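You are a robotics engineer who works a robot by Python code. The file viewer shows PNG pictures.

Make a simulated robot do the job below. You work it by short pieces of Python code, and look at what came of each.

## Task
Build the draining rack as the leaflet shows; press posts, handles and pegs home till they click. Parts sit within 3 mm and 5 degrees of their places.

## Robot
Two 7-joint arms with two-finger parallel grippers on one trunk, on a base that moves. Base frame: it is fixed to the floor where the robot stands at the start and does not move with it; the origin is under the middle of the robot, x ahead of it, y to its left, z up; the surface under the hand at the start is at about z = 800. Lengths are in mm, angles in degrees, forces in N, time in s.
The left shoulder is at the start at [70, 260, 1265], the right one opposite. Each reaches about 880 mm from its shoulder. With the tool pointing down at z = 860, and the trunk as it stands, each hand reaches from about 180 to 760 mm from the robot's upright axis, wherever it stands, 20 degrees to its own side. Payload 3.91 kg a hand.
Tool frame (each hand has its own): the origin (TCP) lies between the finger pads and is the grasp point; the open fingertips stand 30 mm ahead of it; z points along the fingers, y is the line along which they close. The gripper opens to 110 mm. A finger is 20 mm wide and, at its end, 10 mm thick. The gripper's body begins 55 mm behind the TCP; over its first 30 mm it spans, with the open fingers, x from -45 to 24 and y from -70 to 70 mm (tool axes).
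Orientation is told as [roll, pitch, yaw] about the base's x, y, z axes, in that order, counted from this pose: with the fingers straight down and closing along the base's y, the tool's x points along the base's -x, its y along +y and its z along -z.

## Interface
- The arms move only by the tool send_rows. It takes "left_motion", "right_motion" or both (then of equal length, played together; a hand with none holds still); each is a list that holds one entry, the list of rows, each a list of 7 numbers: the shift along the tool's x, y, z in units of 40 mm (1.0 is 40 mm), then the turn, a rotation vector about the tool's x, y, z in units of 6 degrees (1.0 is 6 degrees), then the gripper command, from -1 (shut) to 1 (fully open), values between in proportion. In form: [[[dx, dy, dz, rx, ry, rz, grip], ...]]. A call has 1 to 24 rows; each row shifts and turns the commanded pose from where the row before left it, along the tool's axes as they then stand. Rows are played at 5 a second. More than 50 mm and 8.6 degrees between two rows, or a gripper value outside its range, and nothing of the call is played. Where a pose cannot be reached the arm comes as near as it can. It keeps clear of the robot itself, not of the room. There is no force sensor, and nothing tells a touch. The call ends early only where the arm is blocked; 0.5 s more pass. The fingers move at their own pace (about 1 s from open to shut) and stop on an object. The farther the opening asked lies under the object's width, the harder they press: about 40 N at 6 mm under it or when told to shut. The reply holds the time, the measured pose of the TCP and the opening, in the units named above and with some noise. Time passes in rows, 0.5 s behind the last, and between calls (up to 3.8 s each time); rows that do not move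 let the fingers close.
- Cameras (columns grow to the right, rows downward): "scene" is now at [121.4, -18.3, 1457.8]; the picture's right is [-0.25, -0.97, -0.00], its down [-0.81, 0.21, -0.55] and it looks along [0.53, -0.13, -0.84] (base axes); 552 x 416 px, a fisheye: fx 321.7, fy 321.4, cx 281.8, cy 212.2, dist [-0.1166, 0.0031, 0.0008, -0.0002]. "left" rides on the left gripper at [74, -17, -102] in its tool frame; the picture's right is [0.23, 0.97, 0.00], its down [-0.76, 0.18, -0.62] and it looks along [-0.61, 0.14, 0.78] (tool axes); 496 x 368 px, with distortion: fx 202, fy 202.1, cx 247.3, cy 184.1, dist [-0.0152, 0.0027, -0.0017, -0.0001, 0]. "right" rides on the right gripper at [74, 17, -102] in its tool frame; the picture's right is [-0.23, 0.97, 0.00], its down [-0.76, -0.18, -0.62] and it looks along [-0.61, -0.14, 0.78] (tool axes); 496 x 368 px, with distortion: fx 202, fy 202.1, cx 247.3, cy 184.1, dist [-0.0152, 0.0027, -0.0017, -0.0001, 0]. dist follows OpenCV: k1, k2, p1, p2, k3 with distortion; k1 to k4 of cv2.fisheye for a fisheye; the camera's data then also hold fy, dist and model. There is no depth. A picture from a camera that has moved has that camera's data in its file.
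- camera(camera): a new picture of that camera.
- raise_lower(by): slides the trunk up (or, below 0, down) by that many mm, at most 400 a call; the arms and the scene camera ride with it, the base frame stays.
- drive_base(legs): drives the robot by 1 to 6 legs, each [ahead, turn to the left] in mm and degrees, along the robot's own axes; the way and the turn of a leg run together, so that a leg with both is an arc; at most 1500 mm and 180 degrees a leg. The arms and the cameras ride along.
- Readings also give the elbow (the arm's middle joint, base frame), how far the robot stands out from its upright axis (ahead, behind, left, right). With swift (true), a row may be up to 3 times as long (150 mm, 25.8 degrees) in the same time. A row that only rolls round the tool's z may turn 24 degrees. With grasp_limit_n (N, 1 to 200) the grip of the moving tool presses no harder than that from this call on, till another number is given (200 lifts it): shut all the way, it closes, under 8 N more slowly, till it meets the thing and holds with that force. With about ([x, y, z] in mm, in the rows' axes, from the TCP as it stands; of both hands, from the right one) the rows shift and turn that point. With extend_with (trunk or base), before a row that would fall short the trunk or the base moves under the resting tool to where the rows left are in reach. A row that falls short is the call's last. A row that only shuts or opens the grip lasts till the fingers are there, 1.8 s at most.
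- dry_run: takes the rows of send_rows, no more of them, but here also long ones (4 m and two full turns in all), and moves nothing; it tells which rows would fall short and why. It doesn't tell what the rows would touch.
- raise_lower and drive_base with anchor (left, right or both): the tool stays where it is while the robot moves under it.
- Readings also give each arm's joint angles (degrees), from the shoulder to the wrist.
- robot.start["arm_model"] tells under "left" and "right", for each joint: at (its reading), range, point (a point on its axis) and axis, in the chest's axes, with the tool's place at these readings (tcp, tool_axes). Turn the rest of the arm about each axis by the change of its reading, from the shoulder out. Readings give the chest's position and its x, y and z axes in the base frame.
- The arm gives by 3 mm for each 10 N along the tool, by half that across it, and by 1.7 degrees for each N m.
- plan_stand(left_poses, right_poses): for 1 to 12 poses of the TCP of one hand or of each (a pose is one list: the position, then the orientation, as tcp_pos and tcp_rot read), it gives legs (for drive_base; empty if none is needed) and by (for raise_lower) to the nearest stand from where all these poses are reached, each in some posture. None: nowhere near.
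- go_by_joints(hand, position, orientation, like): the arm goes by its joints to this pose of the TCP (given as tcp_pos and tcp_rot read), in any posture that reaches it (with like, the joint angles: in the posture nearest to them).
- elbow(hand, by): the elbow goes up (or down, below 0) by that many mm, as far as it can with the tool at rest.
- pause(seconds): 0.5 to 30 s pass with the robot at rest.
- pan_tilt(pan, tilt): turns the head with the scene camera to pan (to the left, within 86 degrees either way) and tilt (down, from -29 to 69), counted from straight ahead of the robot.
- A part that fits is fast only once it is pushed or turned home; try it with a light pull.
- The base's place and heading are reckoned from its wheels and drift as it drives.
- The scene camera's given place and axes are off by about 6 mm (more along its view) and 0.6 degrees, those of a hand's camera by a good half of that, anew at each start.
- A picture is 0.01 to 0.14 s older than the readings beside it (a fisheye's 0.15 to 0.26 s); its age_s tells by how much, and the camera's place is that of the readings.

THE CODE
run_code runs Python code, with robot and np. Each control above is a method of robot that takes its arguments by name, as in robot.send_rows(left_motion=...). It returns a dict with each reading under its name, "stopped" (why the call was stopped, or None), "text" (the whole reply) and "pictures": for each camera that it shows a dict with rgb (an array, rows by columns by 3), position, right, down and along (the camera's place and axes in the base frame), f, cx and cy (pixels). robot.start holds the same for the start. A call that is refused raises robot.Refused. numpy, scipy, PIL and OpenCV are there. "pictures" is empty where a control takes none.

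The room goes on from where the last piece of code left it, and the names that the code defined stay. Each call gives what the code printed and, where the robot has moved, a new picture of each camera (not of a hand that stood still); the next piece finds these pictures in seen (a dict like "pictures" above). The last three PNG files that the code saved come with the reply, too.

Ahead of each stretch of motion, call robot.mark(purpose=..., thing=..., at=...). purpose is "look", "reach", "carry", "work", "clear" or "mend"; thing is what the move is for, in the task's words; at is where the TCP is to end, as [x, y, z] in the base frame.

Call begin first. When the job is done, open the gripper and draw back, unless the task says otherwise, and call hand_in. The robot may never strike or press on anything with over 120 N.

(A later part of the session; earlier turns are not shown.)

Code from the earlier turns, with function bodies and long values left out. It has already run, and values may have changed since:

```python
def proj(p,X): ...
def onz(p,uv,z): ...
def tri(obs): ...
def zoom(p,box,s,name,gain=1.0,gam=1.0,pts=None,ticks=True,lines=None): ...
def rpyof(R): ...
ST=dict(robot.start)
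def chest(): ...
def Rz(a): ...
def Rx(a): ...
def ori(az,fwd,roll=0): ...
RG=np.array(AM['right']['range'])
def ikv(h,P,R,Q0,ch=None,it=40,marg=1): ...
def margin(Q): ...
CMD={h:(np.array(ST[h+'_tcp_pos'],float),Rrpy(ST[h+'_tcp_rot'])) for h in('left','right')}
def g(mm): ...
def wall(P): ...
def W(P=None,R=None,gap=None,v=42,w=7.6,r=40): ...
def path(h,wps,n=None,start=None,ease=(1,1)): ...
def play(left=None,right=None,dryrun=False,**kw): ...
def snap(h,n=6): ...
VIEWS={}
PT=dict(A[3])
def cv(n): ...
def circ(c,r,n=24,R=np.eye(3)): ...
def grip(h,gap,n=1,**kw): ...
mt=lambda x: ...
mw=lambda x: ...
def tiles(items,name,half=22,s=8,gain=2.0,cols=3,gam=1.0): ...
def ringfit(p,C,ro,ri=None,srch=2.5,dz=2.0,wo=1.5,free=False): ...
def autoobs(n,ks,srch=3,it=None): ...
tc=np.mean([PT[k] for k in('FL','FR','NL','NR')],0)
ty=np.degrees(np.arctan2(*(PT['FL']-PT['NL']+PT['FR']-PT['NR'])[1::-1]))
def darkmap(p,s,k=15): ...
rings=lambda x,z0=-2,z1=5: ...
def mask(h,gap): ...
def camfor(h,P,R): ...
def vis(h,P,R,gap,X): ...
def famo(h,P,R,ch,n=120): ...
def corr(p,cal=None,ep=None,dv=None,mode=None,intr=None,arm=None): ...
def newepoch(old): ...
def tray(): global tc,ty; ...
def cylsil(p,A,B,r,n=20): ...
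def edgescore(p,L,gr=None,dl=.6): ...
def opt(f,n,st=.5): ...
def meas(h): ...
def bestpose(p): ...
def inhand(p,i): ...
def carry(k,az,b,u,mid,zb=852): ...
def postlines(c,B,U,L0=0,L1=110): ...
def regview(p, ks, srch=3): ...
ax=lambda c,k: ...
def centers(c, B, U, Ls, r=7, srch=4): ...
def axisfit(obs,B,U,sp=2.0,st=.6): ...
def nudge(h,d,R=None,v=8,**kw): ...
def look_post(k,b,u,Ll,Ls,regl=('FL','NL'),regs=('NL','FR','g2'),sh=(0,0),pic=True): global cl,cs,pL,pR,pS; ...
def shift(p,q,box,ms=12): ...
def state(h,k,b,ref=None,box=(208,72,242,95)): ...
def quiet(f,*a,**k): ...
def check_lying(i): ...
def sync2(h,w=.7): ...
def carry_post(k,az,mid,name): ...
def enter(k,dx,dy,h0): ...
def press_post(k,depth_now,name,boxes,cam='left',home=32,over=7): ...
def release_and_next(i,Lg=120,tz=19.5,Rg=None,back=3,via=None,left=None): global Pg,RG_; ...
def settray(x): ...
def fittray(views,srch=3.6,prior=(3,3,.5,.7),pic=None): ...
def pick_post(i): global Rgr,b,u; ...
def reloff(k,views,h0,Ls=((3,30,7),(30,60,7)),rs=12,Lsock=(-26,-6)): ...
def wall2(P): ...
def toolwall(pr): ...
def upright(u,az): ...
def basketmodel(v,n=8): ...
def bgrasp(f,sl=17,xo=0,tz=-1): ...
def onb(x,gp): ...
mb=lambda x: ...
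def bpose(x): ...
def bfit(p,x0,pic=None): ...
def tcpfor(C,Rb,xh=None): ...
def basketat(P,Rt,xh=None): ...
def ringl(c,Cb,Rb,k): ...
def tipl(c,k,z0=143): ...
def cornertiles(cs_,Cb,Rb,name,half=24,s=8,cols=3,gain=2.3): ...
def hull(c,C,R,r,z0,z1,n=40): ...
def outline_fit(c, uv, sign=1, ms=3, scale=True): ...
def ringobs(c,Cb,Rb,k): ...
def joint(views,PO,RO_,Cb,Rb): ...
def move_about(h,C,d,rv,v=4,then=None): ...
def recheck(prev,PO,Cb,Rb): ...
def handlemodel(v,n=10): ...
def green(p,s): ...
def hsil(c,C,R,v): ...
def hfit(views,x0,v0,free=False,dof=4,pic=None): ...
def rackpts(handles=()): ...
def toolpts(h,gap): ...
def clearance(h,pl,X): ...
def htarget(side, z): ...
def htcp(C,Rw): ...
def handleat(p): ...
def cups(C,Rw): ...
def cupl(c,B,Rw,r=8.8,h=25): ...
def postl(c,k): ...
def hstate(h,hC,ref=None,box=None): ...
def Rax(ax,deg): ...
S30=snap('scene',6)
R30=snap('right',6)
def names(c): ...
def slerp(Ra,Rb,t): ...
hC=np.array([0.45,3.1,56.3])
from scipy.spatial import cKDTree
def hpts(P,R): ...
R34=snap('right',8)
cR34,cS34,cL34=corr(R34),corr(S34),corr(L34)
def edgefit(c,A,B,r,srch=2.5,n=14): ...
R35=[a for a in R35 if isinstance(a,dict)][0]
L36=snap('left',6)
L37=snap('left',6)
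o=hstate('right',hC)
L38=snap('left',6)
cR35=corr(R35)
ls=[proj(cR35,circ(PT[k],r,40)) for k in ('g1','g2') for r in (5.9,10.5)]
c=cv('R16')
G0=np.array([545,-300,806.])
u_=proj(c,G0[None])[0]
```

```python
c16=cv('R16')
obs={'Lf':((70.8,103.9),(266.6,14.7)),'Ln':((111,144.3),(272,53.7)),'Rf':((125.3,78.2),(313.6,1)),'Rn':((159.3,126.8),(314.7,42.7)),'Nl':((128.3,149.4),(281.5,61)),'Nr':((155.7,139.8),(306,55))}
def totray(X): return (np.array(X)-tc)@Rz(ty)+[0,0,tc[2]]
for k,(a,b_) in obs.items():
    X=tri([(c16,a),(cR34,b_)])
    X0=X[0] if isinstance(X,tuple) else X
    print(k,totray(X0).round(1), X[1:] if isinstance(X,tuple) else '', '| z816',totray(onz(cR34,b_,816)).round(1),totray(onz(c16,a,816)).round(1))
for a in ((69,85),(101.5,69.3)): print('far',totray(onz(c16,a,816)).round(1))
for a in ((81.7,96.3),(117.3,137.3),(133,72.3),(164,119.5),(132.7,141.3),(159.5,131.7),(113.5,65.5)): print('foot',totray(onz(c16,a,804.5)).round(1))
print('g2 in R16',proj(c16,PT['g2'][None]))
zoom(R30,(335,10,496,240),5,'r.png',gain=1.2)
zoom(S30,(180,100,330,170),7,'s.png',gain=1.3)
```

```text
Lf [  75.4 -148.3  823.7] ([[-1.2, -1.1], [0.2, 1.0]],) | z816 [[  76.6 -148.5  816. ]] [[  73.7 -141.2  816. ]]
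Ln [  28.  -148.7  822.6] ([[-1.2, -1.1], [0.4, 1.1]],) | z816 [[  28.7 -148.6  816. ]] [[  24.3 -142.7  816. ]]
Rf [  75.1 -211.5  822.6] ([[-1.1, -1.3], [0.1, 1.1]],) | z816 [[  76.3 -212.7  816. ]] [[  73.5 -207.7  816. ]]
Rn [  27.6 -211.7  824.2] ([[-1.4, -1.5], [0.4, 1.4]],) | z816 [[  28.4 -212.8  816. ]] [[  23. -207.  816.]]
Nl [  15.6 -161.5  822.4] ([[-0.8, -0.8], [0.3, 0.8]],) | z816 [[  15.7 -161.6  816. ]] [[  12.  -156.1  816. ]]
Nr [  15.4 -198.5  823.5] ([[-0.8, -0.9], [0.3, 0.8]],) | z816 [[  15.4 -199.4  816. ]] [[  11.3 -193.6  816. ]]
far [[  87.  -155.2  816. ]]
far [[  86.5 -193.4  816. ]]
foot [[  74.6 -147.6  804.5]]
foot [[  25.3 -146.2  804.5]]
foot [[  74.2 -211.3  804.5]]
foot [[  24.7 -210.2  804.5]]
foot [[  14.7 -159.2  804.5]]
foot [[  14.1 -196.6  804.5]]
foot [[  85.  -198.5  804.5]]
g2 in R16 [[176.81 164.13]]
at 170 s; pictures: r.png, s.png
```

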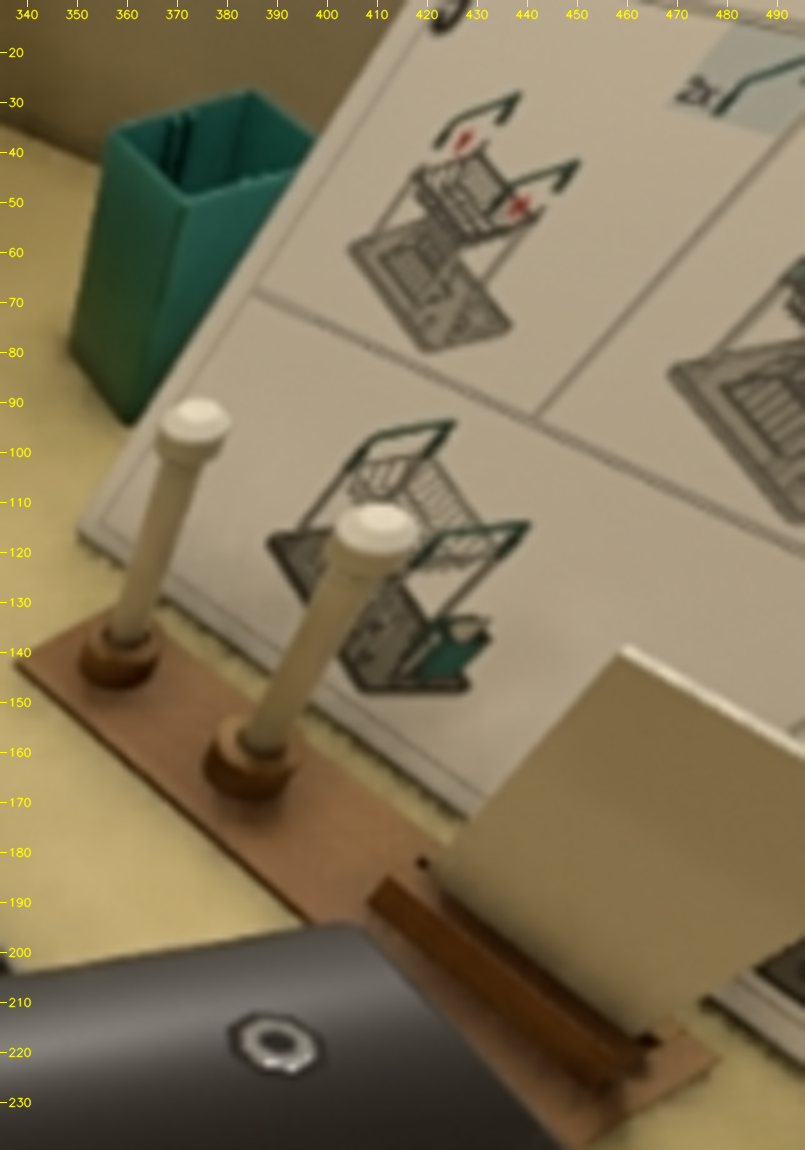

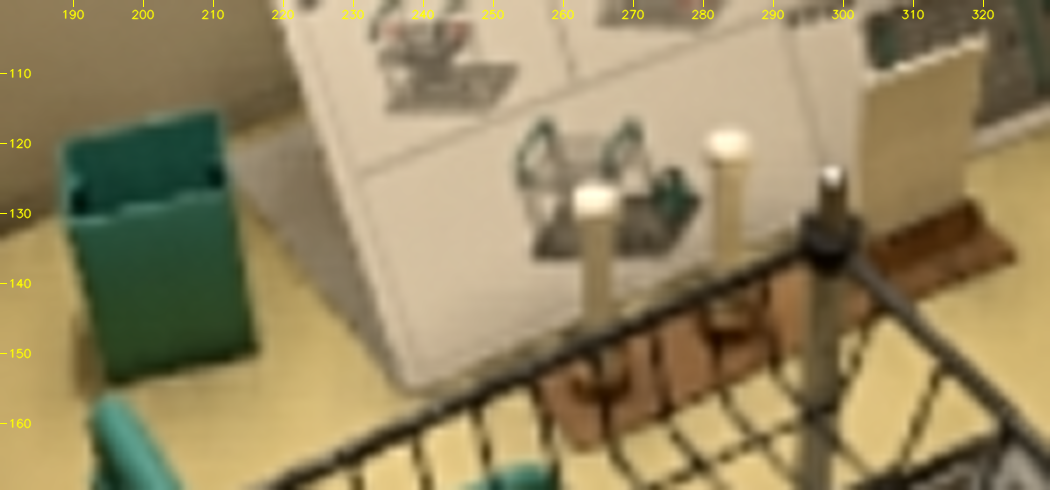

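```python
print(RG)
def seg(A,B,step=4):
    A=np.array(A,float);B=np.array(B,float);n=max(2,int(np.linalg.norm(B-A)/step)+1)
    return A+np.linspace(0,1,n)[:,None]*(B-A)
def quad(A,B,D,step=6):
    A=np.array(A,float);return np.vstack([seg(a,a+(np.array(D,float)-A),step) for a in seg(A,B,step)])
def pegpts(top):
    top=np.array(top,float)
    return np.vstack([circ(top-[0,0,d],8.5 if d<=14 else 5.5,10) for d in range(0,100,4)])
lb0=np.array([718,-122.5,802.]);lb1=np.array([790,-545,802.]);ld=(lb1-lb0)/np.linalg.norm(lb1-lb0);ln=np.array([-ld[1],ld[0],0])
LEAF=quad(lb0,lb1,lb0+ln*266*np.tan(np.radians(29))+[0,0,266],8)
DIV=quad(PT['dvL'],PT['dvR'],PT['dvL']-[0,0,110],4)
ca,cb=PT['cupa'],PT['cupb'];cd=(ca-cb)/np.linalg.norm(ca-cb);cn=np.array([cd[1],-cd[0],0])
CUPP=np.vstack([quad(a,b_,a+[0,0,92],5) for a,b_ in ((ca,cb),(ca,ca+59*cn),(cb,cb+59*cn),(ca+59*cn,cb+59*cn))])
XR=rackpts(handles=(1,-1))
def armclear(pts,X,rad=((2,3,55),(3,4,47),(4,5,50))):
    t=cKDTree(X);return [round(t.query(seg(pts[a],pts[b_],8))[0].min()-r) for a,b_,r in rad]
def best(h,P,R,X,q0=None,chs=None,n=150,lo=(30,-30,-140,20,-80,-70,-160),hi=(130,80,-60,120,60,70,160)):
    chs=chs or chest()
    Q0=np.random.RandomState(1).uniform(lo,hi,(n,7))
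    Q,e,pts=ikv(h,P,R,Q0,chs)
    ok=(e<1)&(Q[:,2]<-55)&(Q[:,1]<90)
    if not ok.any(): return 'none'
    m=np.where(ok,margin(Q),-99);i=np.argmax(m)
    return 'm%.0f %s elbow %s wall %.0f arm %s'%(m[i],Q[i].round().astype(int),pts[i,3].round(),min(wall(p) for p in pts[i,2:]),armclear(pts[i],X))
pA,pB=PT['pegA'],PT['pegB']
for tau in (25,32,40):
  print('tilt',tau)
  for nm,P,azs,X in (('B',pB-[0,0,7],(50,65,82),np.vstack([XR,LEAF,DIV,pegpts(pA)])),('A',pA-[0,0,7],(50,65,82),np.vstack([XR,LEAF,DIV])),('g1',np.r_[PT['g1'][:2],900],(80,100),XR),('g2',np.r_[PT['g2'][:2],900],(50,80),np.vstack([XR,pegpts(np.r_[PT['g1'][:2],907])]))):
    for az in azs:
        R=ori(az,tau,0)
        print(' ',nm,az,np.min(clearance('right',[(P+[0,0,d],R,g(34)) for d in (0,15,30,45)],X),0),best('right',P,R,X))
```

```text
[[ -66.  170.]
 [ -23.  147.]
 [-147.  147.]
 [   2.  144.]
 [ -84.   84.]
 [-115.  115.]
 [-172.  172.]]
tilt 25
  B 50 [16 25] m36 [  83   23 -109   39  -48   25   65] elbow [ 392. -329. 1211.] wall 278 arm [132, 97, 87]
  B 65 [19 26] m22 [  83   16 -125   26  -43   46   55] elbow [ 404. -289. 1204.] wall 264 arm [108, 86, 94]
  B 82 [26 28] none
  A 50 [41 39] m38 [  84   23 -109   51  -45   17   74] elbow [ 394. -329. 1219.] wall 303 arm [138, 73, 48]
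  A 65 [41 52] m35 [  84   18 -112   39  -49   30   55] elbow [ 403. -299. 1213.] wall 324 arm [120, 78, 67]
  A 82 [43 47] m15 [  83    8 -132   20  -43   56   44] elbow [ 412. -240. 1195.] wall 313 arm [92, 62, 76]
  g1 80 [13 17] m35 [  83   62 -107  108  -49    6   51] elbow [ 231. -522. 1232.] wall 137 arm [305, 129, 72]
  g1 100 [20 23] m32 [  89   57 -115  102  -52   16   33] elbow [ 262. -504. 1247.] wall 151 arm [292, 123, 75]
  g2 50 [19 32] m40 [  83   64 -106  104  -44   -2   75] elbow [ 221. -528. 1231.] wall 133 arm [312, 147, 94]
  g2 80 [18 52] m35 [  87   59 -111   94  -49   15   44] elbow [ 250. -511. 1240.] wall 145 arm [296, 155, 116]
tilt 32
  B 50 [14 19] m42 [  81   28 -105   46  -42   23   65] elbow [ 377. -362. 1202.] wall 264 arm [144, 101, 88]
  B 65 [17 20] m28 [  82   21 -118   30  -39   45   54] elbow [ 395. -316. 1199.] wall 247 arm [115, 95, 100]
  B 82 [24 21] none
  A 50 [41 32] m43 [  81   28 -104   56  -40   14   73] elbow [ 379. -359. 1204.] wall 276 arm [143, 66, 41]
  A 65 [41 51] m40 [  82   23 -107   43  -44   30   55] elbow [ 392. -327. 1204.] wall 306 arm [124, 76, 65]
  A 82 [43 39] m19 [  82   11 -128   22  -38   59   46] elbow [ 408. -261. 1190.] wall 294 arm [89, 59, 72]
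  g1 80 [10 25] m38 [  79   65 -104  106  -45   11   47] elbow [ 213. -531. 1222.] wall 131 arm [312, 143, 90]
  g1 100 [18 32] m34 [  86   58 -112   98  -50   23   29] elbow [ 252. -510. 1237.] wall 147 arm [293, 134, 93]
  g2 50 [19 37] m40 [ 66  68 -86 104 -44  -2  68] elbow [ 187. -539. 1195.] wall 128 arm [318, 161, 107]
  g2 80 [17 60] m38 [  83   61 -108   92  -46   21   41] elbow [ 237. -519. 1229.] wall 140 arm [301, 168, 134]
tilt 40
  B 50 [13 12] m48 [ 77  33 -99  50 -36  22  64] elbow [ 359. -387. 1185.] wall 246 arm [152, 106, 93]
  B 65 [14 12] m32 [  80   25 -115   34  -30   46   57] elbow [ 383. -343. 1191.] wall 229 arm [123, 104, 96]
  B 82 [21 13] none
  A 50 [41 28] m49 [ 77  32 -98  60 -35  13  70] elbow [ 361. -384. 1183.] wall 254 arm [148, 64, 39]
  A 65 [42 39] m44 [  79   27 -103   46  -38   32   55] elbow [ 380. -350. 1189.] wall 285 arm [126, 76, 66]
  A 82 [42 34] m21 [  80   15 -126   24  -27   62   52] elbow [ 401. -284. 1181.] wall 273 arm [85, 59, 70]
  g1 80 [ 7 35] m41 [ 70  67 -94 103 -43  18  43] elbow [ 193. -537. 1201.] wall 128 arm [317, 158, 110]
  g1 100 [15 41] m36 [  82   59 -109   93  -48   31   25] elbow [ 246. -513. 1224.] wall 145 arm [292, 146, 114]
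  g2 50 [19 44] m41 [ 44  68 -61 103 -43   0  60] elbow [ 153. -542. 1157.] wall 130 arm [325, 177, 123]
  g2 80 [17 64] m42 [  78   62 -105   89  -41   28   39] elbow [ 225. -524. 1216.] wall 136 arm [303, 182, 154]
at 170 s; pictures: none, as the robot has not moved
```

```python
RPB=ori(58,27,0); PPB=pB-[0,0,7]
Pc,Rc=CMD['right']
Pn=Pc+[0.8,0.8,-4.5]
XA=np.vstack([XR,LEAF,DIV,pegpts(pA),pegpts(pB)])
def plan_toB():
    Pc,Rc=CMD['right']
    return path('right',[W(Pc+[0,0,55],Rc,r=16),W([570,-290,1100],slerp(Rc,RPB,0.5),r=60,w=8.3),W(PPB-RPB[:,2]*60+[0,0,35],slerp(Rc,RPB,0.93),r=25,w=8.3),W(PPB-RPB[:,2]*55,RPB,w=8.3)])
pl=plan_toB()
q=np.array(ST['right_joint angles'],float)[None]
for p,c_2 in zip(pl,clearance('right',pl,XA)):
    q,e,pts=ikv('right',p[0],p[1],q,chest())
    print(p[0].round(), np.round(rpyof(p[1])),c_2,q.round(),e.round(1),armclear(pts[0],XA),round(min(wall(a) for a in pts[0,2:])))
play(right=pl,dryrun=True)
```

```text
[ 479. -233. 1075.] [  -3.    0. -171.] (2, 81) [[ 118.   37. -121.  108.  -68.   19.  -33.]] [0.] [322, 243, 167] 231
[ 480. -234. 1107.] [  -3.   -0. -172.] (28, 113) [[ 122.   37. -120.  107.  -71.   23.  -33.]] [0.] [332, 274, 199] 233
[ 491. -241. 1112.] [  -5.   -1. -179.] (33, 118) [[ 122.   37. -120.  103.  -71.   25.  -29.]] [0.] [331, 278, 204] 231
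[ 503. -248. 1110.] [ -6.  -3. 173.] (33, 118) [[ 120.   38. -120.   99.  -71.   27.  -25.]] [0.] [328, 276, 204] 229
[ 514. -255. 1108.] [ -8.  -4. 165.] (33, 118) [[ 119.   38. -120.   95.  -71.   28.  -21.]] [0.] [325, 275, 204] 227
[ 525. -262. 1107.] [ -9.  -6. 157.] (35, 118) [[ 118.   38. -119.   91.  -71.   30.  -17.]] [0.] [321, 274, 205] 225
[ 536. -268. 1105.] [-10.  -8. 150.] (38, 119) [[ 117.   39. -119.   87.  -71.   31.  -12.]] [0.] [317, 274, 206] 224
[ 548. -274. 1101.] [-10. -10. 142.] (40, 118) [[ 115.   39. -118.   83.  -71.   32.   -7.]] [0.] [312, 273, 207] 223
[ 560. -279. 1096.] [-11. -12. 134.] (44, 116) [[ 113.   39. -117.   80.  -71.   33.   -2.]] [0.] [306, 270, 206] 223
[ 574. -283. 1089.] [-11. -14. 126.] (50, 112) [[ 111.   38. -116.   76.  -70.   33.    3.]] [0.] [299, 265, 203] 224
[ 588. -285. 1080.] [-10. -16. 118.] (55, 106) [[ 109.   38. -115.   72.  -69.   33.    9.]] [0.] [290, 258, 199] 226
[ 603. -286. 1068.] [-10. -18. 110.] (61, 95) [[ 106.   37. -114.   68.  -68.   33.   14.]] [0.] [278, 249, 192] 230
[ 619. -284. 1054.] [ -9. -20. 102.] (70, 80) [[ 103.   36. -112.   63.  -66.   33.   20.]] [0.] [264, 236, 182] 236
[ 636. -283. 1038.] [ -8. -22.  94.] (82, 68) [[ 100.   34. -111.   59.  -65.   32.   26.]] [0.] [248, 223, 173] 243
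[ 652. -281. 1022.] [ -6. -24.  86.] (90, 64) [[  97.   32. -109.   54.  -63.   32.   32.]] [0.] [231, 210, 164] 243
[ 669. -279. 1007.] [ -4. -25.  77.] (71, 70) [[  94.   30. -108.   48.  -62.   32.   37.]] [0.] [211, 196, 157] 242
[ 683. -277.  988.] [ -3. -26.  69.] (50, 79) [[  91.   28. -106.   42.  -60.   31.   43.]] [0.] [190, 179, 147] 243
[ 687. -276.  965.] [ -1. -27.  62.] (27, 82) [[  88.   27. -103.   41.  -59.   28.   48.]] [0.] [174, 161, 132] 245
[ 688. -275.  951.] [  0. -27.  58.] (15, 72) [[  86.   28. -102.   41.  -58.   26.   51.]] [0.] [166, 151, 124] 246
19 rows: every row is in reach
at 170 s; pictures: scene
```

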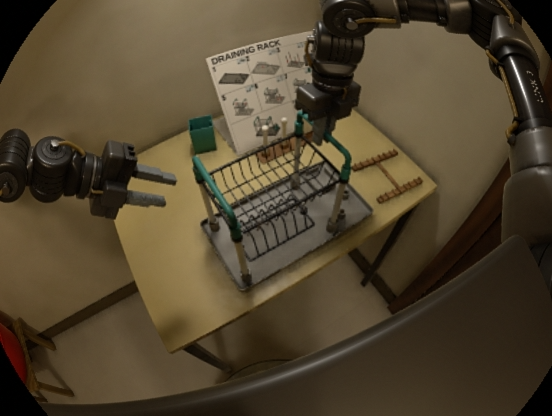

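```python
robot.mark(purpose='clear',thing='second handle',at=(Pn+[0,0,55]).tolist())
nudge('right',[0.8,0.8,-4.5],v=5)
Pc,Rc=CMD['right']
up=[(Pc,Rc,g(34))]+[(Pc+[0,0,d],Rc,g(34)) for d in (14,38,55)]
play(right=up)
robot.mark(purpose='reach',thing='first peg',at=PPB.tolist())
pl=path('right',[W([570,-290,1100],slerp(Rc,RPB,0.5),r=60,w=8.3),W(PPB-RPB[:,2]*60+[0,0,35],slerp(Rc,RPB,0.93),r=25,w=8.3),W(PPB-RPB[:,2]*55,RPB,w=8.3)])
print(np.min(clearance('right',pl,XA),0))
play(right=pl)
R39=snap('right',8); S39=snap('scene',6); L39=snap('left',6)
cR39=corr(R39)
zoom(R39,(0,0,496,368),2,'r.png',gain=1.4,pts=proj(cR39,np.array([pA,pB,pA-[0,0,90],pB-[0,0,90]])))
```

```text
right 3 rows; cmd [ 479.7 -232.  1053.9] err [ 1.1 -1.4  0.6] [0.1  0.02 0.01] gap 10.7 q [ 116   37 -121  108  -67   17  -33] elbow [ 324 -411 1388] wall 233 chest z 1264.3
right 4 rows; cmd [ 479.7 -232.  1108.9] err [-0.  -0.2 -0.1] [0.1  0.02 0.01] gap 33.8 q [ 122   37 -119  107  -72   23  -34] elbow [ 309 -412 1418] wall 234 chest z 1264.2
[19 64]
right 18 rows; cmd [ 687.8 -275.   950.8] err [-1.4 -0.1  1.1] [-0.04  0.13 -0.15] gap 33.8 q [ 85  27 -99  40 -60  25  48] elbow [ 384 -355 1232] wall 279 chest z 1264.4
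at 177 s; pictures: scene, right, r.png
```

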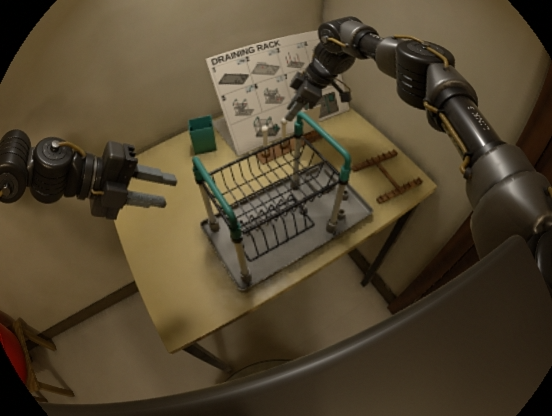

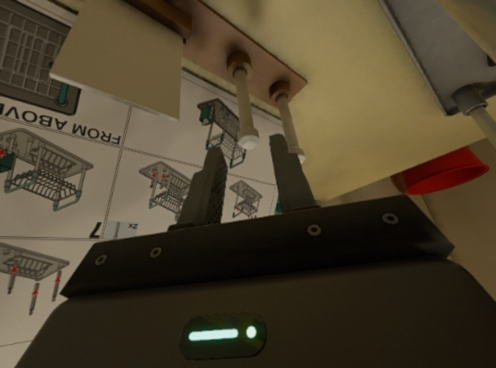

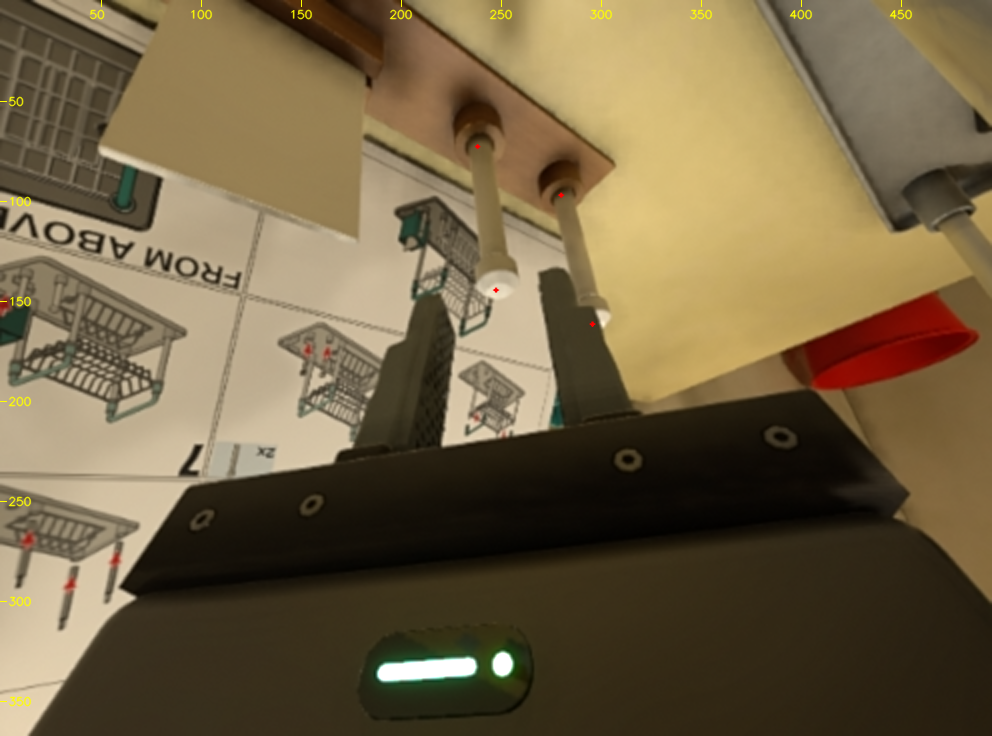

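```python
cR30=corr(R30); cS30=corr(S30)
def axisfit(views,top,parts,it=2,verb=True):
    """parts: list of (z0,z1,r) below top. fits x,y at top and lean"""
    x=np.array([top[0],top[1],0,0.])
    for _ in range(it):
        A_=[];b_=[];txt=[]
        for c,w,ps in views:
            for (d0,d1,r) in [parts[i] for i in ps]:
                pt=lambda d:np.array([x[0]+x[2]*d/100,x[1]+x[3]*d/100,top[2]-d])
                o,rr,n_=edgefit(c,pt(d1),pt(d0),r,srch=2.5)
                dm=(d0+d1)/200
                A_.append(w*np.array([n_[0],n_[1],n_[0]*dm,n_[1]*dm]));b_.append(w*o);txt.append('%s d%d-%d o%.1f r%.1f'%(c['name'],d0,d1,o,rr))
        A_+= [np.array([0,0,.1,0]),np.array([0,0,0,.1])];b_+=[-.1*x[2],-.1*x[3]]
        x+=np.linalg.lstsq(np.array(A_),np.array(b_),rcond=None)[0]
    if verb: print(x.round(2),txt)
    return x
parts=[(5,11,8.5),(22,45,5.5),(50,78,5.5)]
xB=axisfit([(cR39,1,(0,1,2)),(cR30,0.7,(0,1,2)),(cS30,0.3,(1,))],pB,parts)
xA=axisfit([(cR39,1,(2,)),(cR30,0.7,(0,1,2)),(cS30,0.3,(1,))],pA,parts)
for c in (cR39,cR30,cS30): print(((pB-c['position'])/np.linalg.norm(pB-c['position'])).round(2))
def pegl(c,x,zt,L=100):
    pt=lambda d:np.array([x[0]+x[2]*d/100,x[1]+x[3]*d/100,zt-d])
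    return [proj(c,circ(pt(d),r,30)) for d,r in ((0,5.5),(3,8.5),(13,8.5),(88,5.5),(88,11.5))]
zoom(R39,(215,40,315,170),8,'r.png',gain=1.7,lines=pegl(cR39,xB,908.8)+pegl(cR39,xA,908.8))
zoom(R39,(215,40,315,170),8,'r3.png',gain=1.7)
zoom(R30,(340,80,430,180),9,'r2.png',gain=1.3,lines=pegl(cR30,xB,908.8)+pegl(cR30,xA,908.8))
```

```text
[ 698.44 -255.6    -0.2     0.82] ['right d5-11 o0.0 r8.8', 'right d22-45 o0.4 r5.4', 'right d50-78 o0.0 r5.3', 'right d5-11 o-0.2 r9.2', 'right d22-45 o-0.7 r5.7', 'right d50-78 o-0.1 r5.3', 'scene d22-45 o2.0 r5.3']
[ 690.4  -194.87   -1.48   -0.55] ['right d50-78 o0.1 r5.6', 'right d5-11 o0.1 r8.9', 'right d22-45 o-0.2 r5.7', 'right d50-78 o-0.1 r5.4', 'scene d22-45 o0.7 r4.4']
[ 0.51  0.63 -0.59]
[ 0.64  0.46 -0.61]
[ 0.7  -0.33 -0.64]
at 177 s; pictures: r.png, r3.png, r2.png
```

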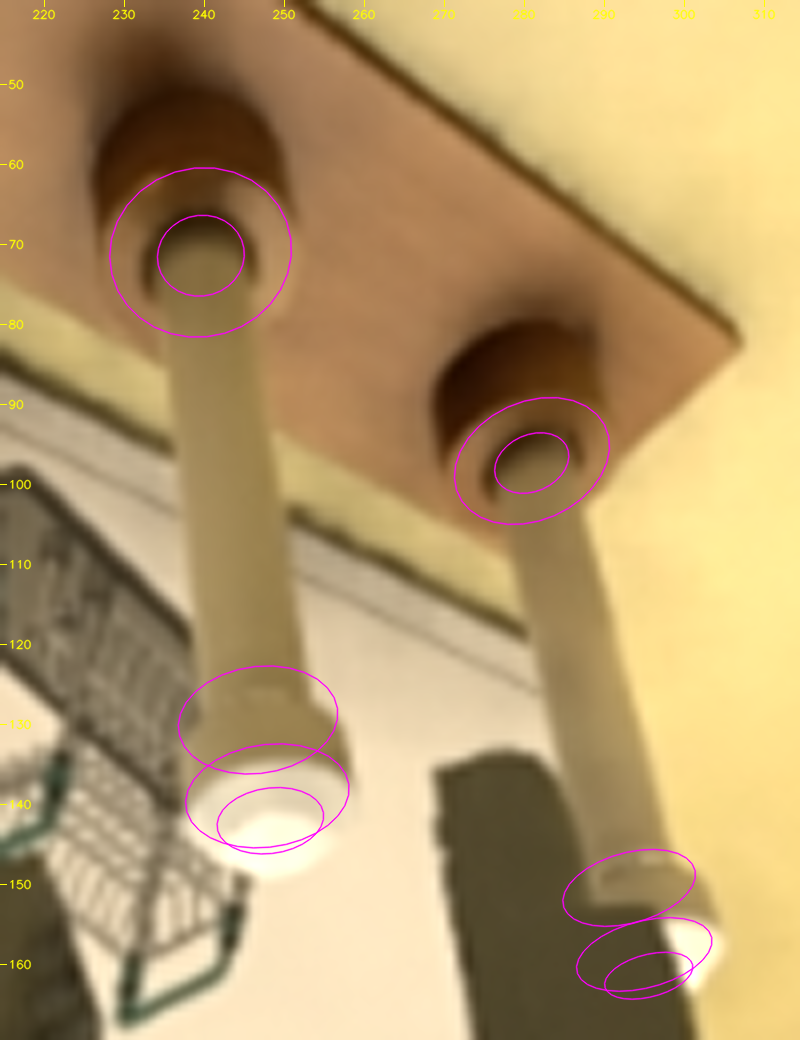

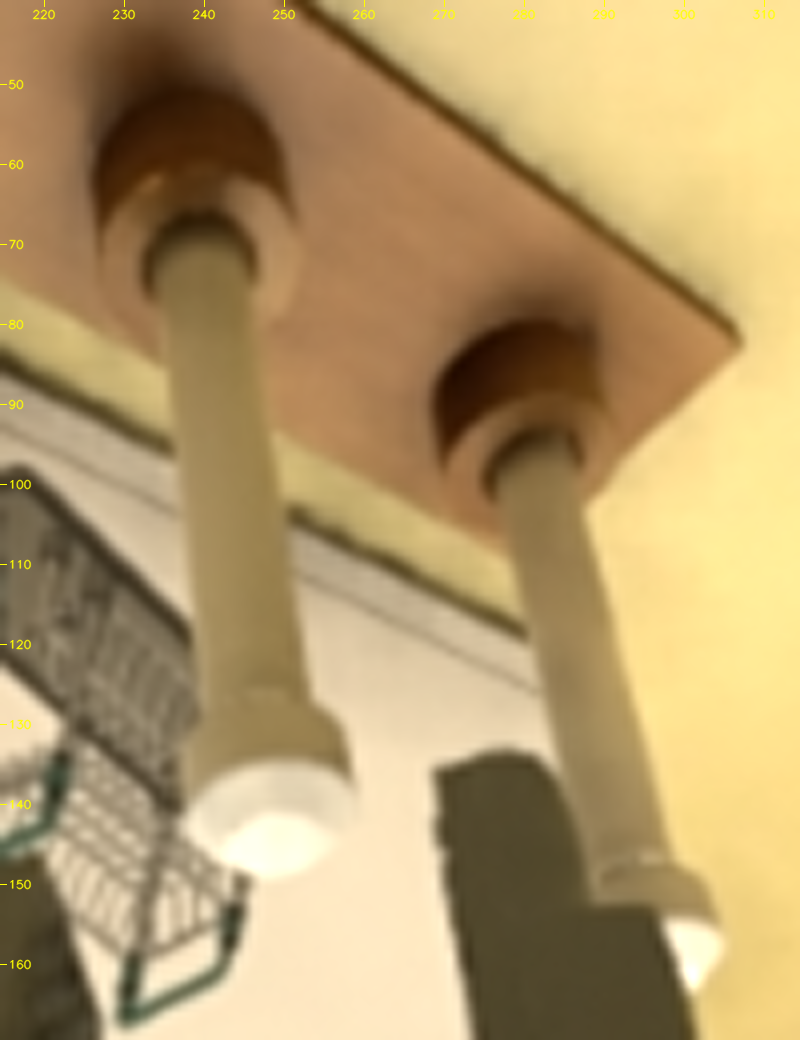

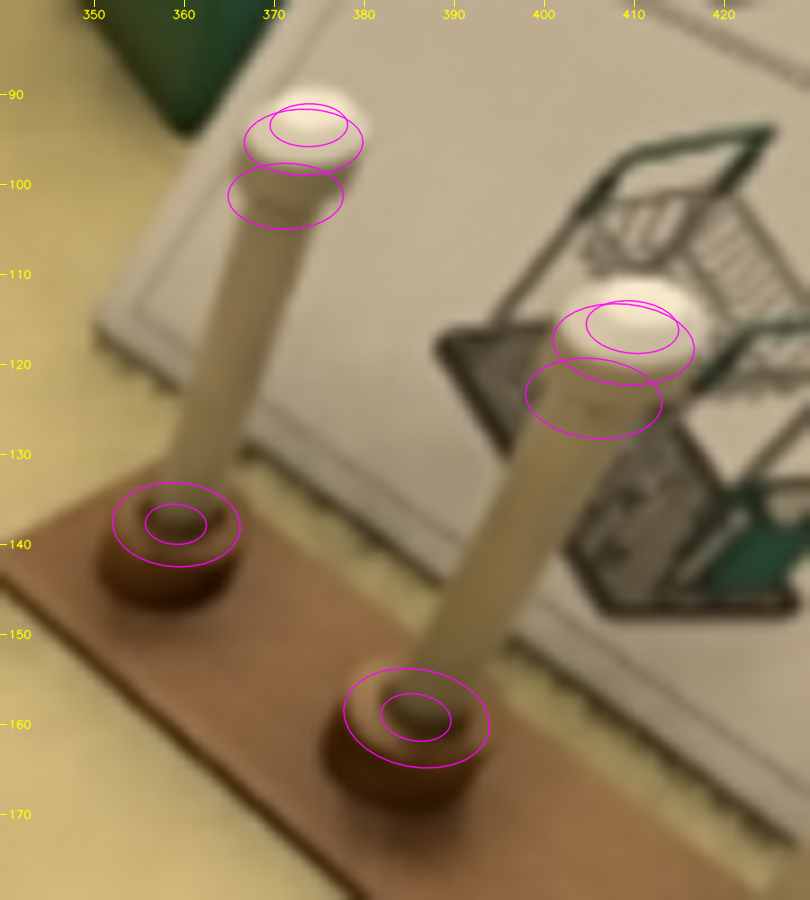

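```python
PPB=np.array([699.45,-254.35,902.3])
robot.mark(purpose='reach',thing='first peg',at=PPB.tolist())
play(right=path('right',[W(PPB,RPB,v=22)]))
R40=snap('right',8); cR40=corr(R40)
parts=[(5,11,9),(22,45,5.5),(50,78,5.5)]
xB2=axisfit([(cR40,1,(0,1,2)),(cR39,0.5,(0,1,2)),(cS30,0.15,(1,))],np.r_[xB[:2],910],parts)
Pb,Rb=bestpose(R40); print('tcp',R40['tcp'][0],Pb,'head in tool',Rb.T@(np.r_[xB2[:2],902]-Pb))
zoom(R40,(190,10,320,200),5,'r.png',gain=1.7,lines=pegl(cR40,xB2,910))
```

```text
right 5 rows; cmd [ 699.4 -254.4  902.3] err [-1.6  1.   0.6] [0.01 0.2  0.09] gap 33.8 q [  82   20 -106   30  -53   32   50] elbow [ 396 -311 1199] wall 320 chest z 1262.0
[ 699.27 -253.79   -0.01   -0.04] ['right d5-11 o0.1 r8.9', 'right d22-45 o-0.2 r6.3', 'right d50-78 o0.1 r5.7', 'right d5-11 o-0.2 r9.1', 'right d22-45 o0.1 r5.4', 'right d50-78 o-0.1 r5.4', 'scene d22-45 o-0.1 r5.3']
tcp [ 697.9 -253.3  902.9] [ 697.88 -254.48  903.07] head in tool [-0.69 -0.82  1.55]
at 178 s; pictures: scene, right, r.png
```

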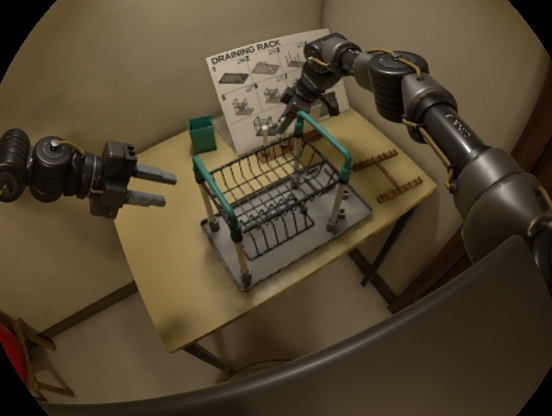

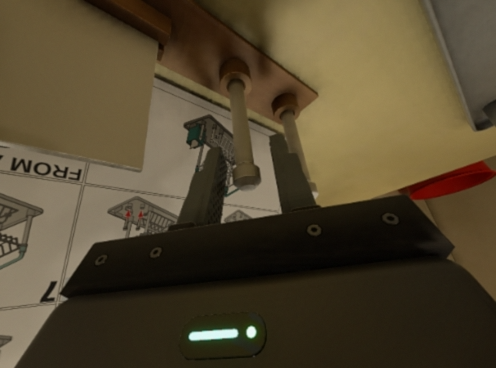

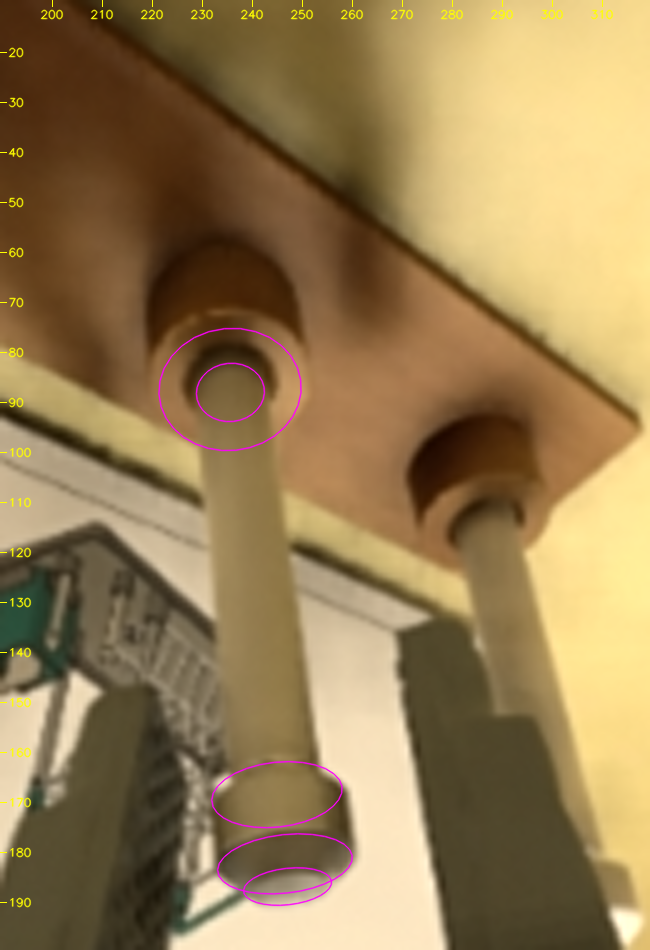

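```python
grip('right',0)
R41=snap('right',8); cR41=corr(R41)
xB3=axisfit([(cR41,1,(1,2))],np.r_[xB2[:2],910],parts)
zoom(R41,(190,10,320,200),5,'r.png',gain=1.7,lines=pegl(cR41,xB2,910))
RP1=ori(99,27,0)
pkC=np.array([-0.7,0,1.5])   # head centre in tool
Ph1=np.r_[PT['g1'][:2],938]-RP1@pkC
Pc,Rc=CMD['right']
pl=path('right',[W(Pc+[0,0,48],Rc,v=20,r=20),W([570,-325,965],slerp(Rc,RP1,0.6),r=70),W(Ph1+[8,-14,14],RP1,r=14),W(Ph1,RP1,v=14)])
XB=np.vstack([XR,LEAF,DIV,pegpts(pA)])
q=np.array(ST['right_joint angles'],float)[None]
for p,c_2 in zip(pl,clearance('right',pl,XB)):
    q,e,pts=ikv('right',p[0],p[1],q,chest())
    print(p[0].round(), np.round(rpyof(p[1])),c_2,q.round(),e.round(1),armclear(pts[0],XB),round(min(wall(a) for a in pts[0,2:])))
play(right=pl,dryrun=True)
```

```text
right gap 16.6 tcp [698.1, -253.4, 902.8] [0.1, -26.9, 58.0] err [-1.4  0.9  0.5] None
[ 699.6  -254.08   -0.79    0.69] ['right d22-45 o-0.1 r6.4', 'right d50-78 o0.0 r5.6']
[ 699. -254.  910.] [  0. -27.  58.] (29, 32) [[  82.   21. -106.   31.  -53.   31.   50.]] [0.] [120, 104, 100] 265
[ 699. -254.  925.] [  0. -27.  58.] (28, 47) [[  84.   22. -104.   33.  -55.   29.   50.]] [0.] [132, 117, 106] 265
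[ 694. -258.  947.] [  0. -27.  59.] (34, 69) [[  86.   25. -102.   38.  -58.   27.   50.]] [0.] [153, 139, 115] 262
[ 660. -276.  955.] [  0. -27.  65.] (50, 59) [[  87.   32. -100.   50.  -60.   25.   46.]] [0.] [186, 159, 121] 243
[ 625. -295.  959.] [  0. -27.  72.] (73, 45) [[  88.   38. -100.   58.  -62.   26.   41.]] [0.] [214, 174, 132] 223
[ 587. -309.  961.] [  0. -27.  79.] (69, 60) [[  88.   44. -101.   67.  -63.   26.   36.]] [0.] [240, 186, 142] 197
[ 547. -315.  962.] [  0. -27.  85.] (71, 65) [[  89.   49. -101.   76.  -64.   25.   33.]] [0.] [263, 191, 144] 177
[ 507. -313.  959.] [  0. -27.  90.] (72, 62) [[  89.   54. -100.   85.  -65.   24.   32.]] [0.] [281, 187, 137] 160
[ 468. -305.  956.] [  0. -27.  95.] (62, 50) [[  88.   58. -100.   94.  -65.   22.   32.]] [0.] [295, 178, 123] 148
[ 435. -296.  950.] [  0. -27.  99.] (34, 40) [[  87.   60. -100.  101.  -64.   19.   32.]] [0.] [303, 166, 108] 141
[ 430. -289.  943.] [  0. -27.  99.] (25, 32) [[  86.   60. -100.  103.  -63.   18.   33.]] [0.] [301, 156, 98] 142
[ 428. -285.  939.] [  0. -27.  99.] (21, 28) [[  85.   60. -100.  103.  -62.   17.   33.]] [0.] [300, 152, 93] 142
12 rows: every row is in reach
at 179 s; pictures: scene, right, r.png
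```

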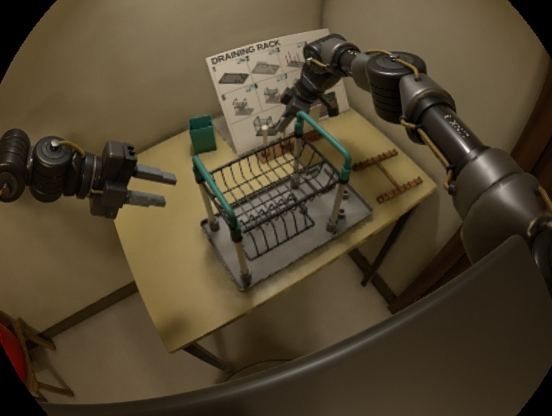

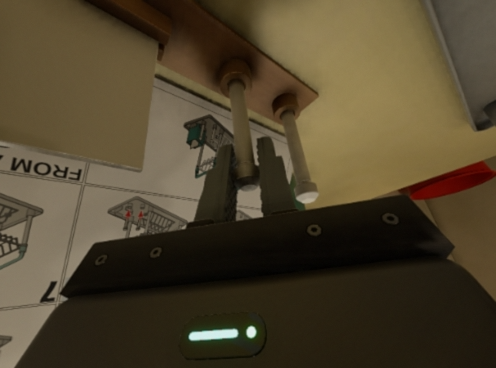

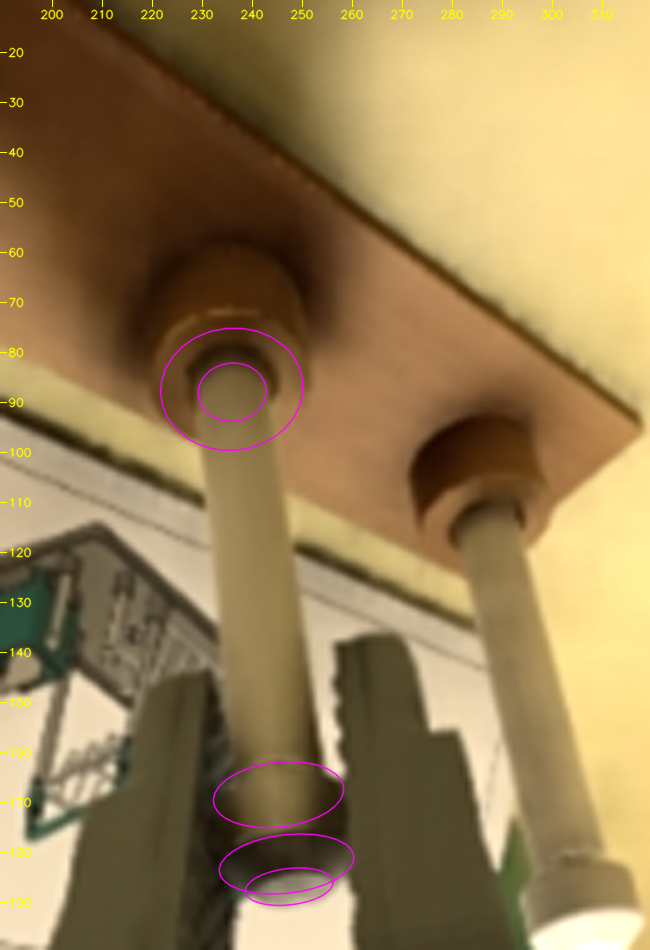

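```python
robot.mark(purpose='carry',thing='first peg',at=(Ph1-[0,0,34]).tolist())
pl=path('right',[W(Pc+[0,0,55],Rc,v=20,r=18),W([570,-325,965],slerp(Rc,RP1,0.6),r=70,v=38),W(Ph1+[8,-14,14],RP1,r=14,v=36),W(Ph1,RP1,v=14)])
play(right=pl)
R42=snap('right',8); S42=snap('scene',8); L42=snap('left',8)
cR42,cS42,cL42=corr(R42),corr(S42),corr(L42)
ls=[proj(cR42,circ(PT[k],r,40)) for k in ('g1','g2') for r in (5.9,10.5)]
zoom(R42,(170,10,320,200),5,'r.png',gain=1.7,lines=ls)
zoom(S42,(300,130,400,240),8,'s.png',gain=1.5)
zoom(L42,(210,40,330,150),8,'l.png',gain=2.2)
```

```text
right 13 rows; cmd [ 427.9 -285.   939. ] err [-1.4  0.2  1. ] [-0.24  0.23 -0.26] gap 16.6 q [  86   60 -101  103  -62   18   33] elbow [ 245 -517 1243] wall 141 chest z 1264.6
at 182 s; pictures: scene, right, r.png, s.png, l.png
```

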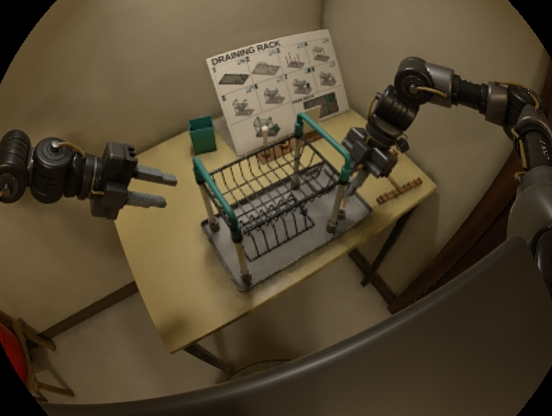

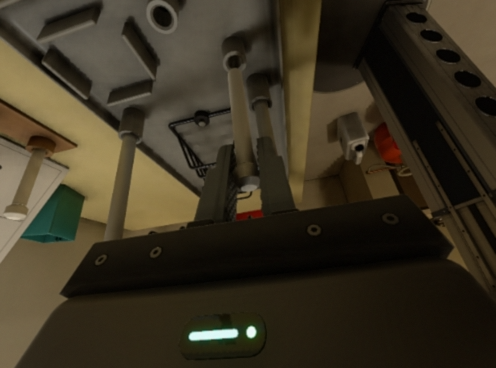

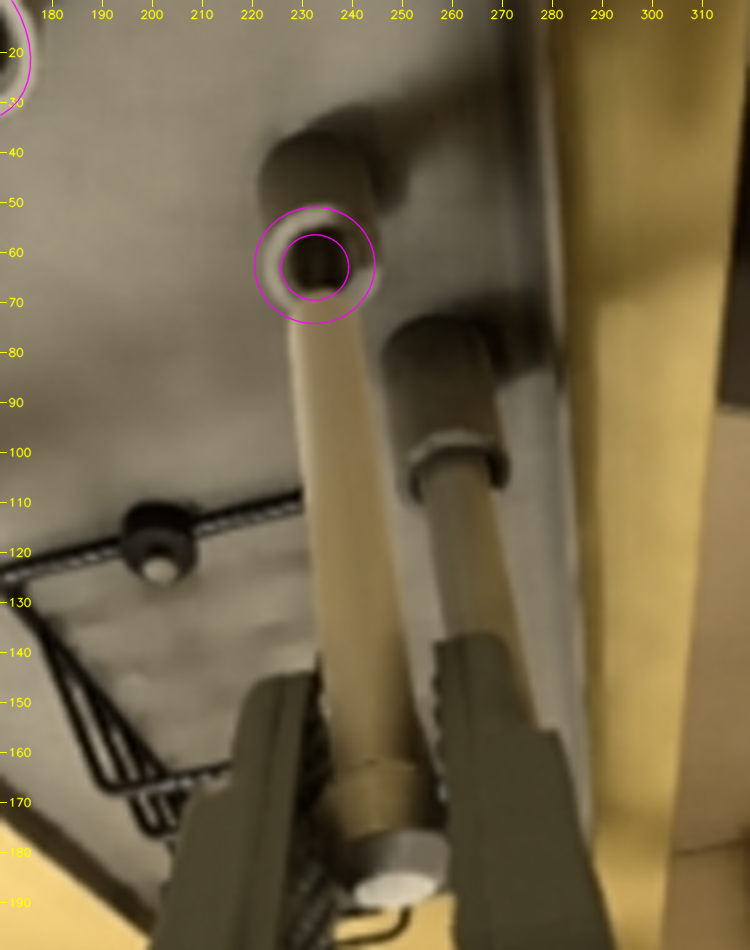

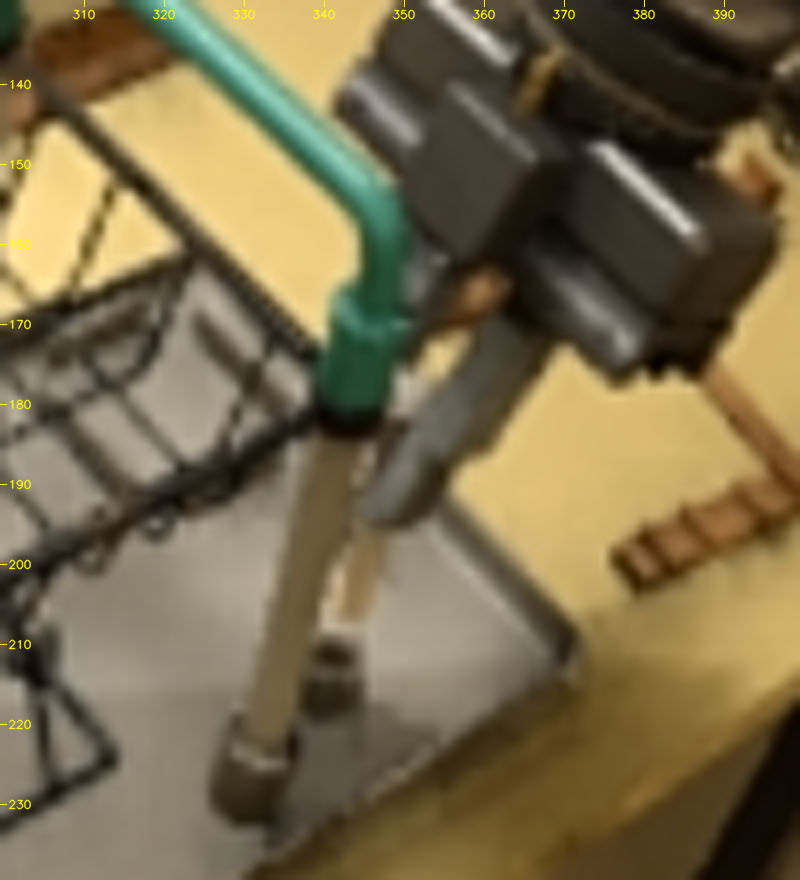

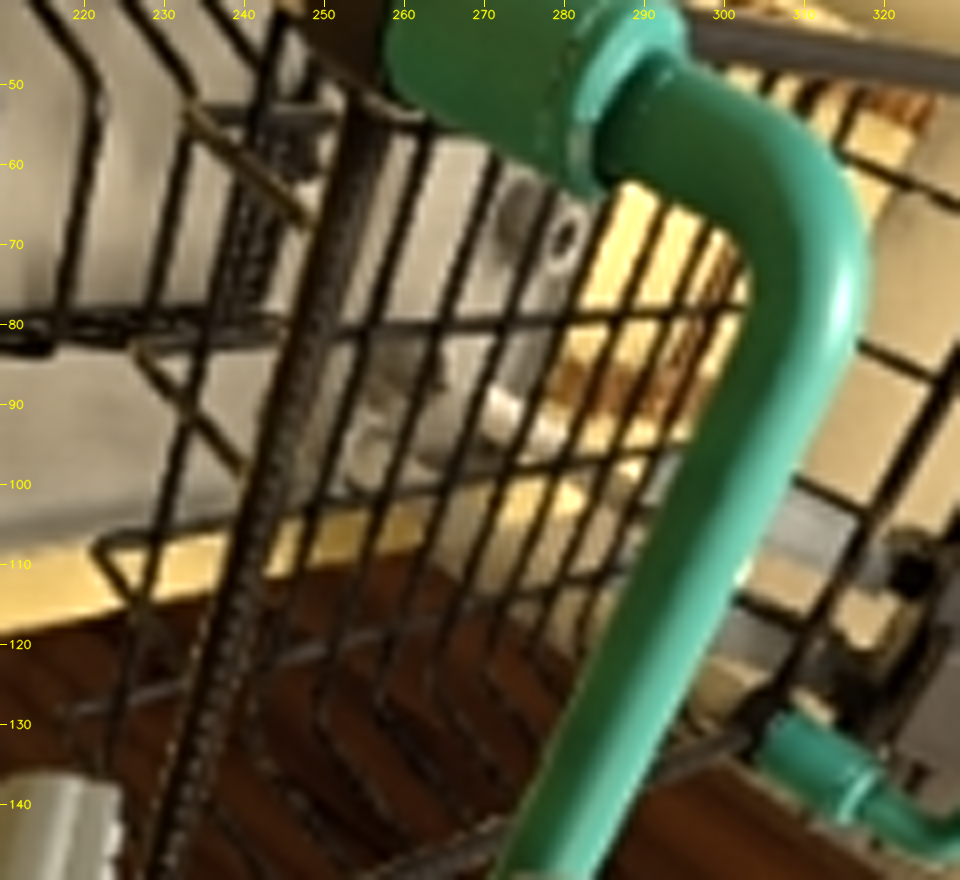

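```python
def pegrep(p,cS,k,L=96,pic=True):
    c=corr(p);Pb,Rb=bestpose(p)
    Hc=Pb+Rb@pkC; ax=Rb@pkA
    rf=ringfit(c,PT[k],10.5,5.9)
    print('ringfit',rf)
    tip=Hc+ax*L
    print('head',Hc,'tip by arm',tip,'rel',tip-PT[k],'axis',ax.round(4))
    for d0,d1 in ((12,30),(30,55),(55,80),(70,86)):
        o=edgefit(c,Hc+ax*d1,Hc+ax*d0,5.5); print('  hand d',d0,d1,'o %.2f r %.2f'%o[:2],o[2].round(2))
    if cS is not None:
        o=edgefit(cS,Hc+ax*88,Hc+ax*55,5.5);o2=edgefit(cS,PT[k]-[0,0,16],PT[k]-[0,0,2],10.5)
        print('  scene peg o %.2f r %.2f'%o[:2],'socket o %.2f r %.2f'%o2[:2],o[2].round(2))
    if pic:
        u_=proj(c,PT[k][None])[0].astype(int)
        ls=[proj(c,circ(PT[k],r,40)) for r in (5.9,10.5)]+[proj(c,circ(tip,5.5,40))]
        bx=(u_[0]-28,max(0,u_[1]-28),u_[0]+28,u_[1]+42)
        zoom(p,bx,12,'r.png',gain=1.8,lines=ls);zoom(p,bx,12,'r2.png',gain=1.8)
    return Hc,ax,tip
pkA=bestpose(R41)[1].T@np.array([0,0,-1.])
Hc,ax,tip=pegrep(R42,cS42,'g1')
ls=[proj(cS42,circ(PT['g1'],r,40)) for r in (5.9,10.5)]+[proj(cS42,circ(tip,5.5,40)),proj(cS42,circ(tip-ax*40,5.5,40))]
zoom(S42,(325,190,360,225),24,'s.png',gain=1.5,lines=ls)
```

```text
ringfit [ 426.29 -283.77  826.48]
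head [ 426.86 -283.65  937.69] tip by arm [ 426.6  -283.65  841.69] rel [-1.07  0.08 15.21] axis [-0. -0. -1.]
  hand d 12 30 o -0.30 r 6.20 [-1. -0.  0.]
  hand d 30 55 o -0.65 r 6.05 [-1. -0.  0.]
  hand d 55 80 o 0.40 r 7.20 [-1. -0.  0.]
  hand d 70 86 o 0.45 r 7.35 [-1. -0.  0.]
  scene peg o 0.40 r 7.00 socket o -2.15 r 10.15 [ 0.69  0.73 -0.  ]
at 182 s; pictures: r.png, r2.png, s.png
```

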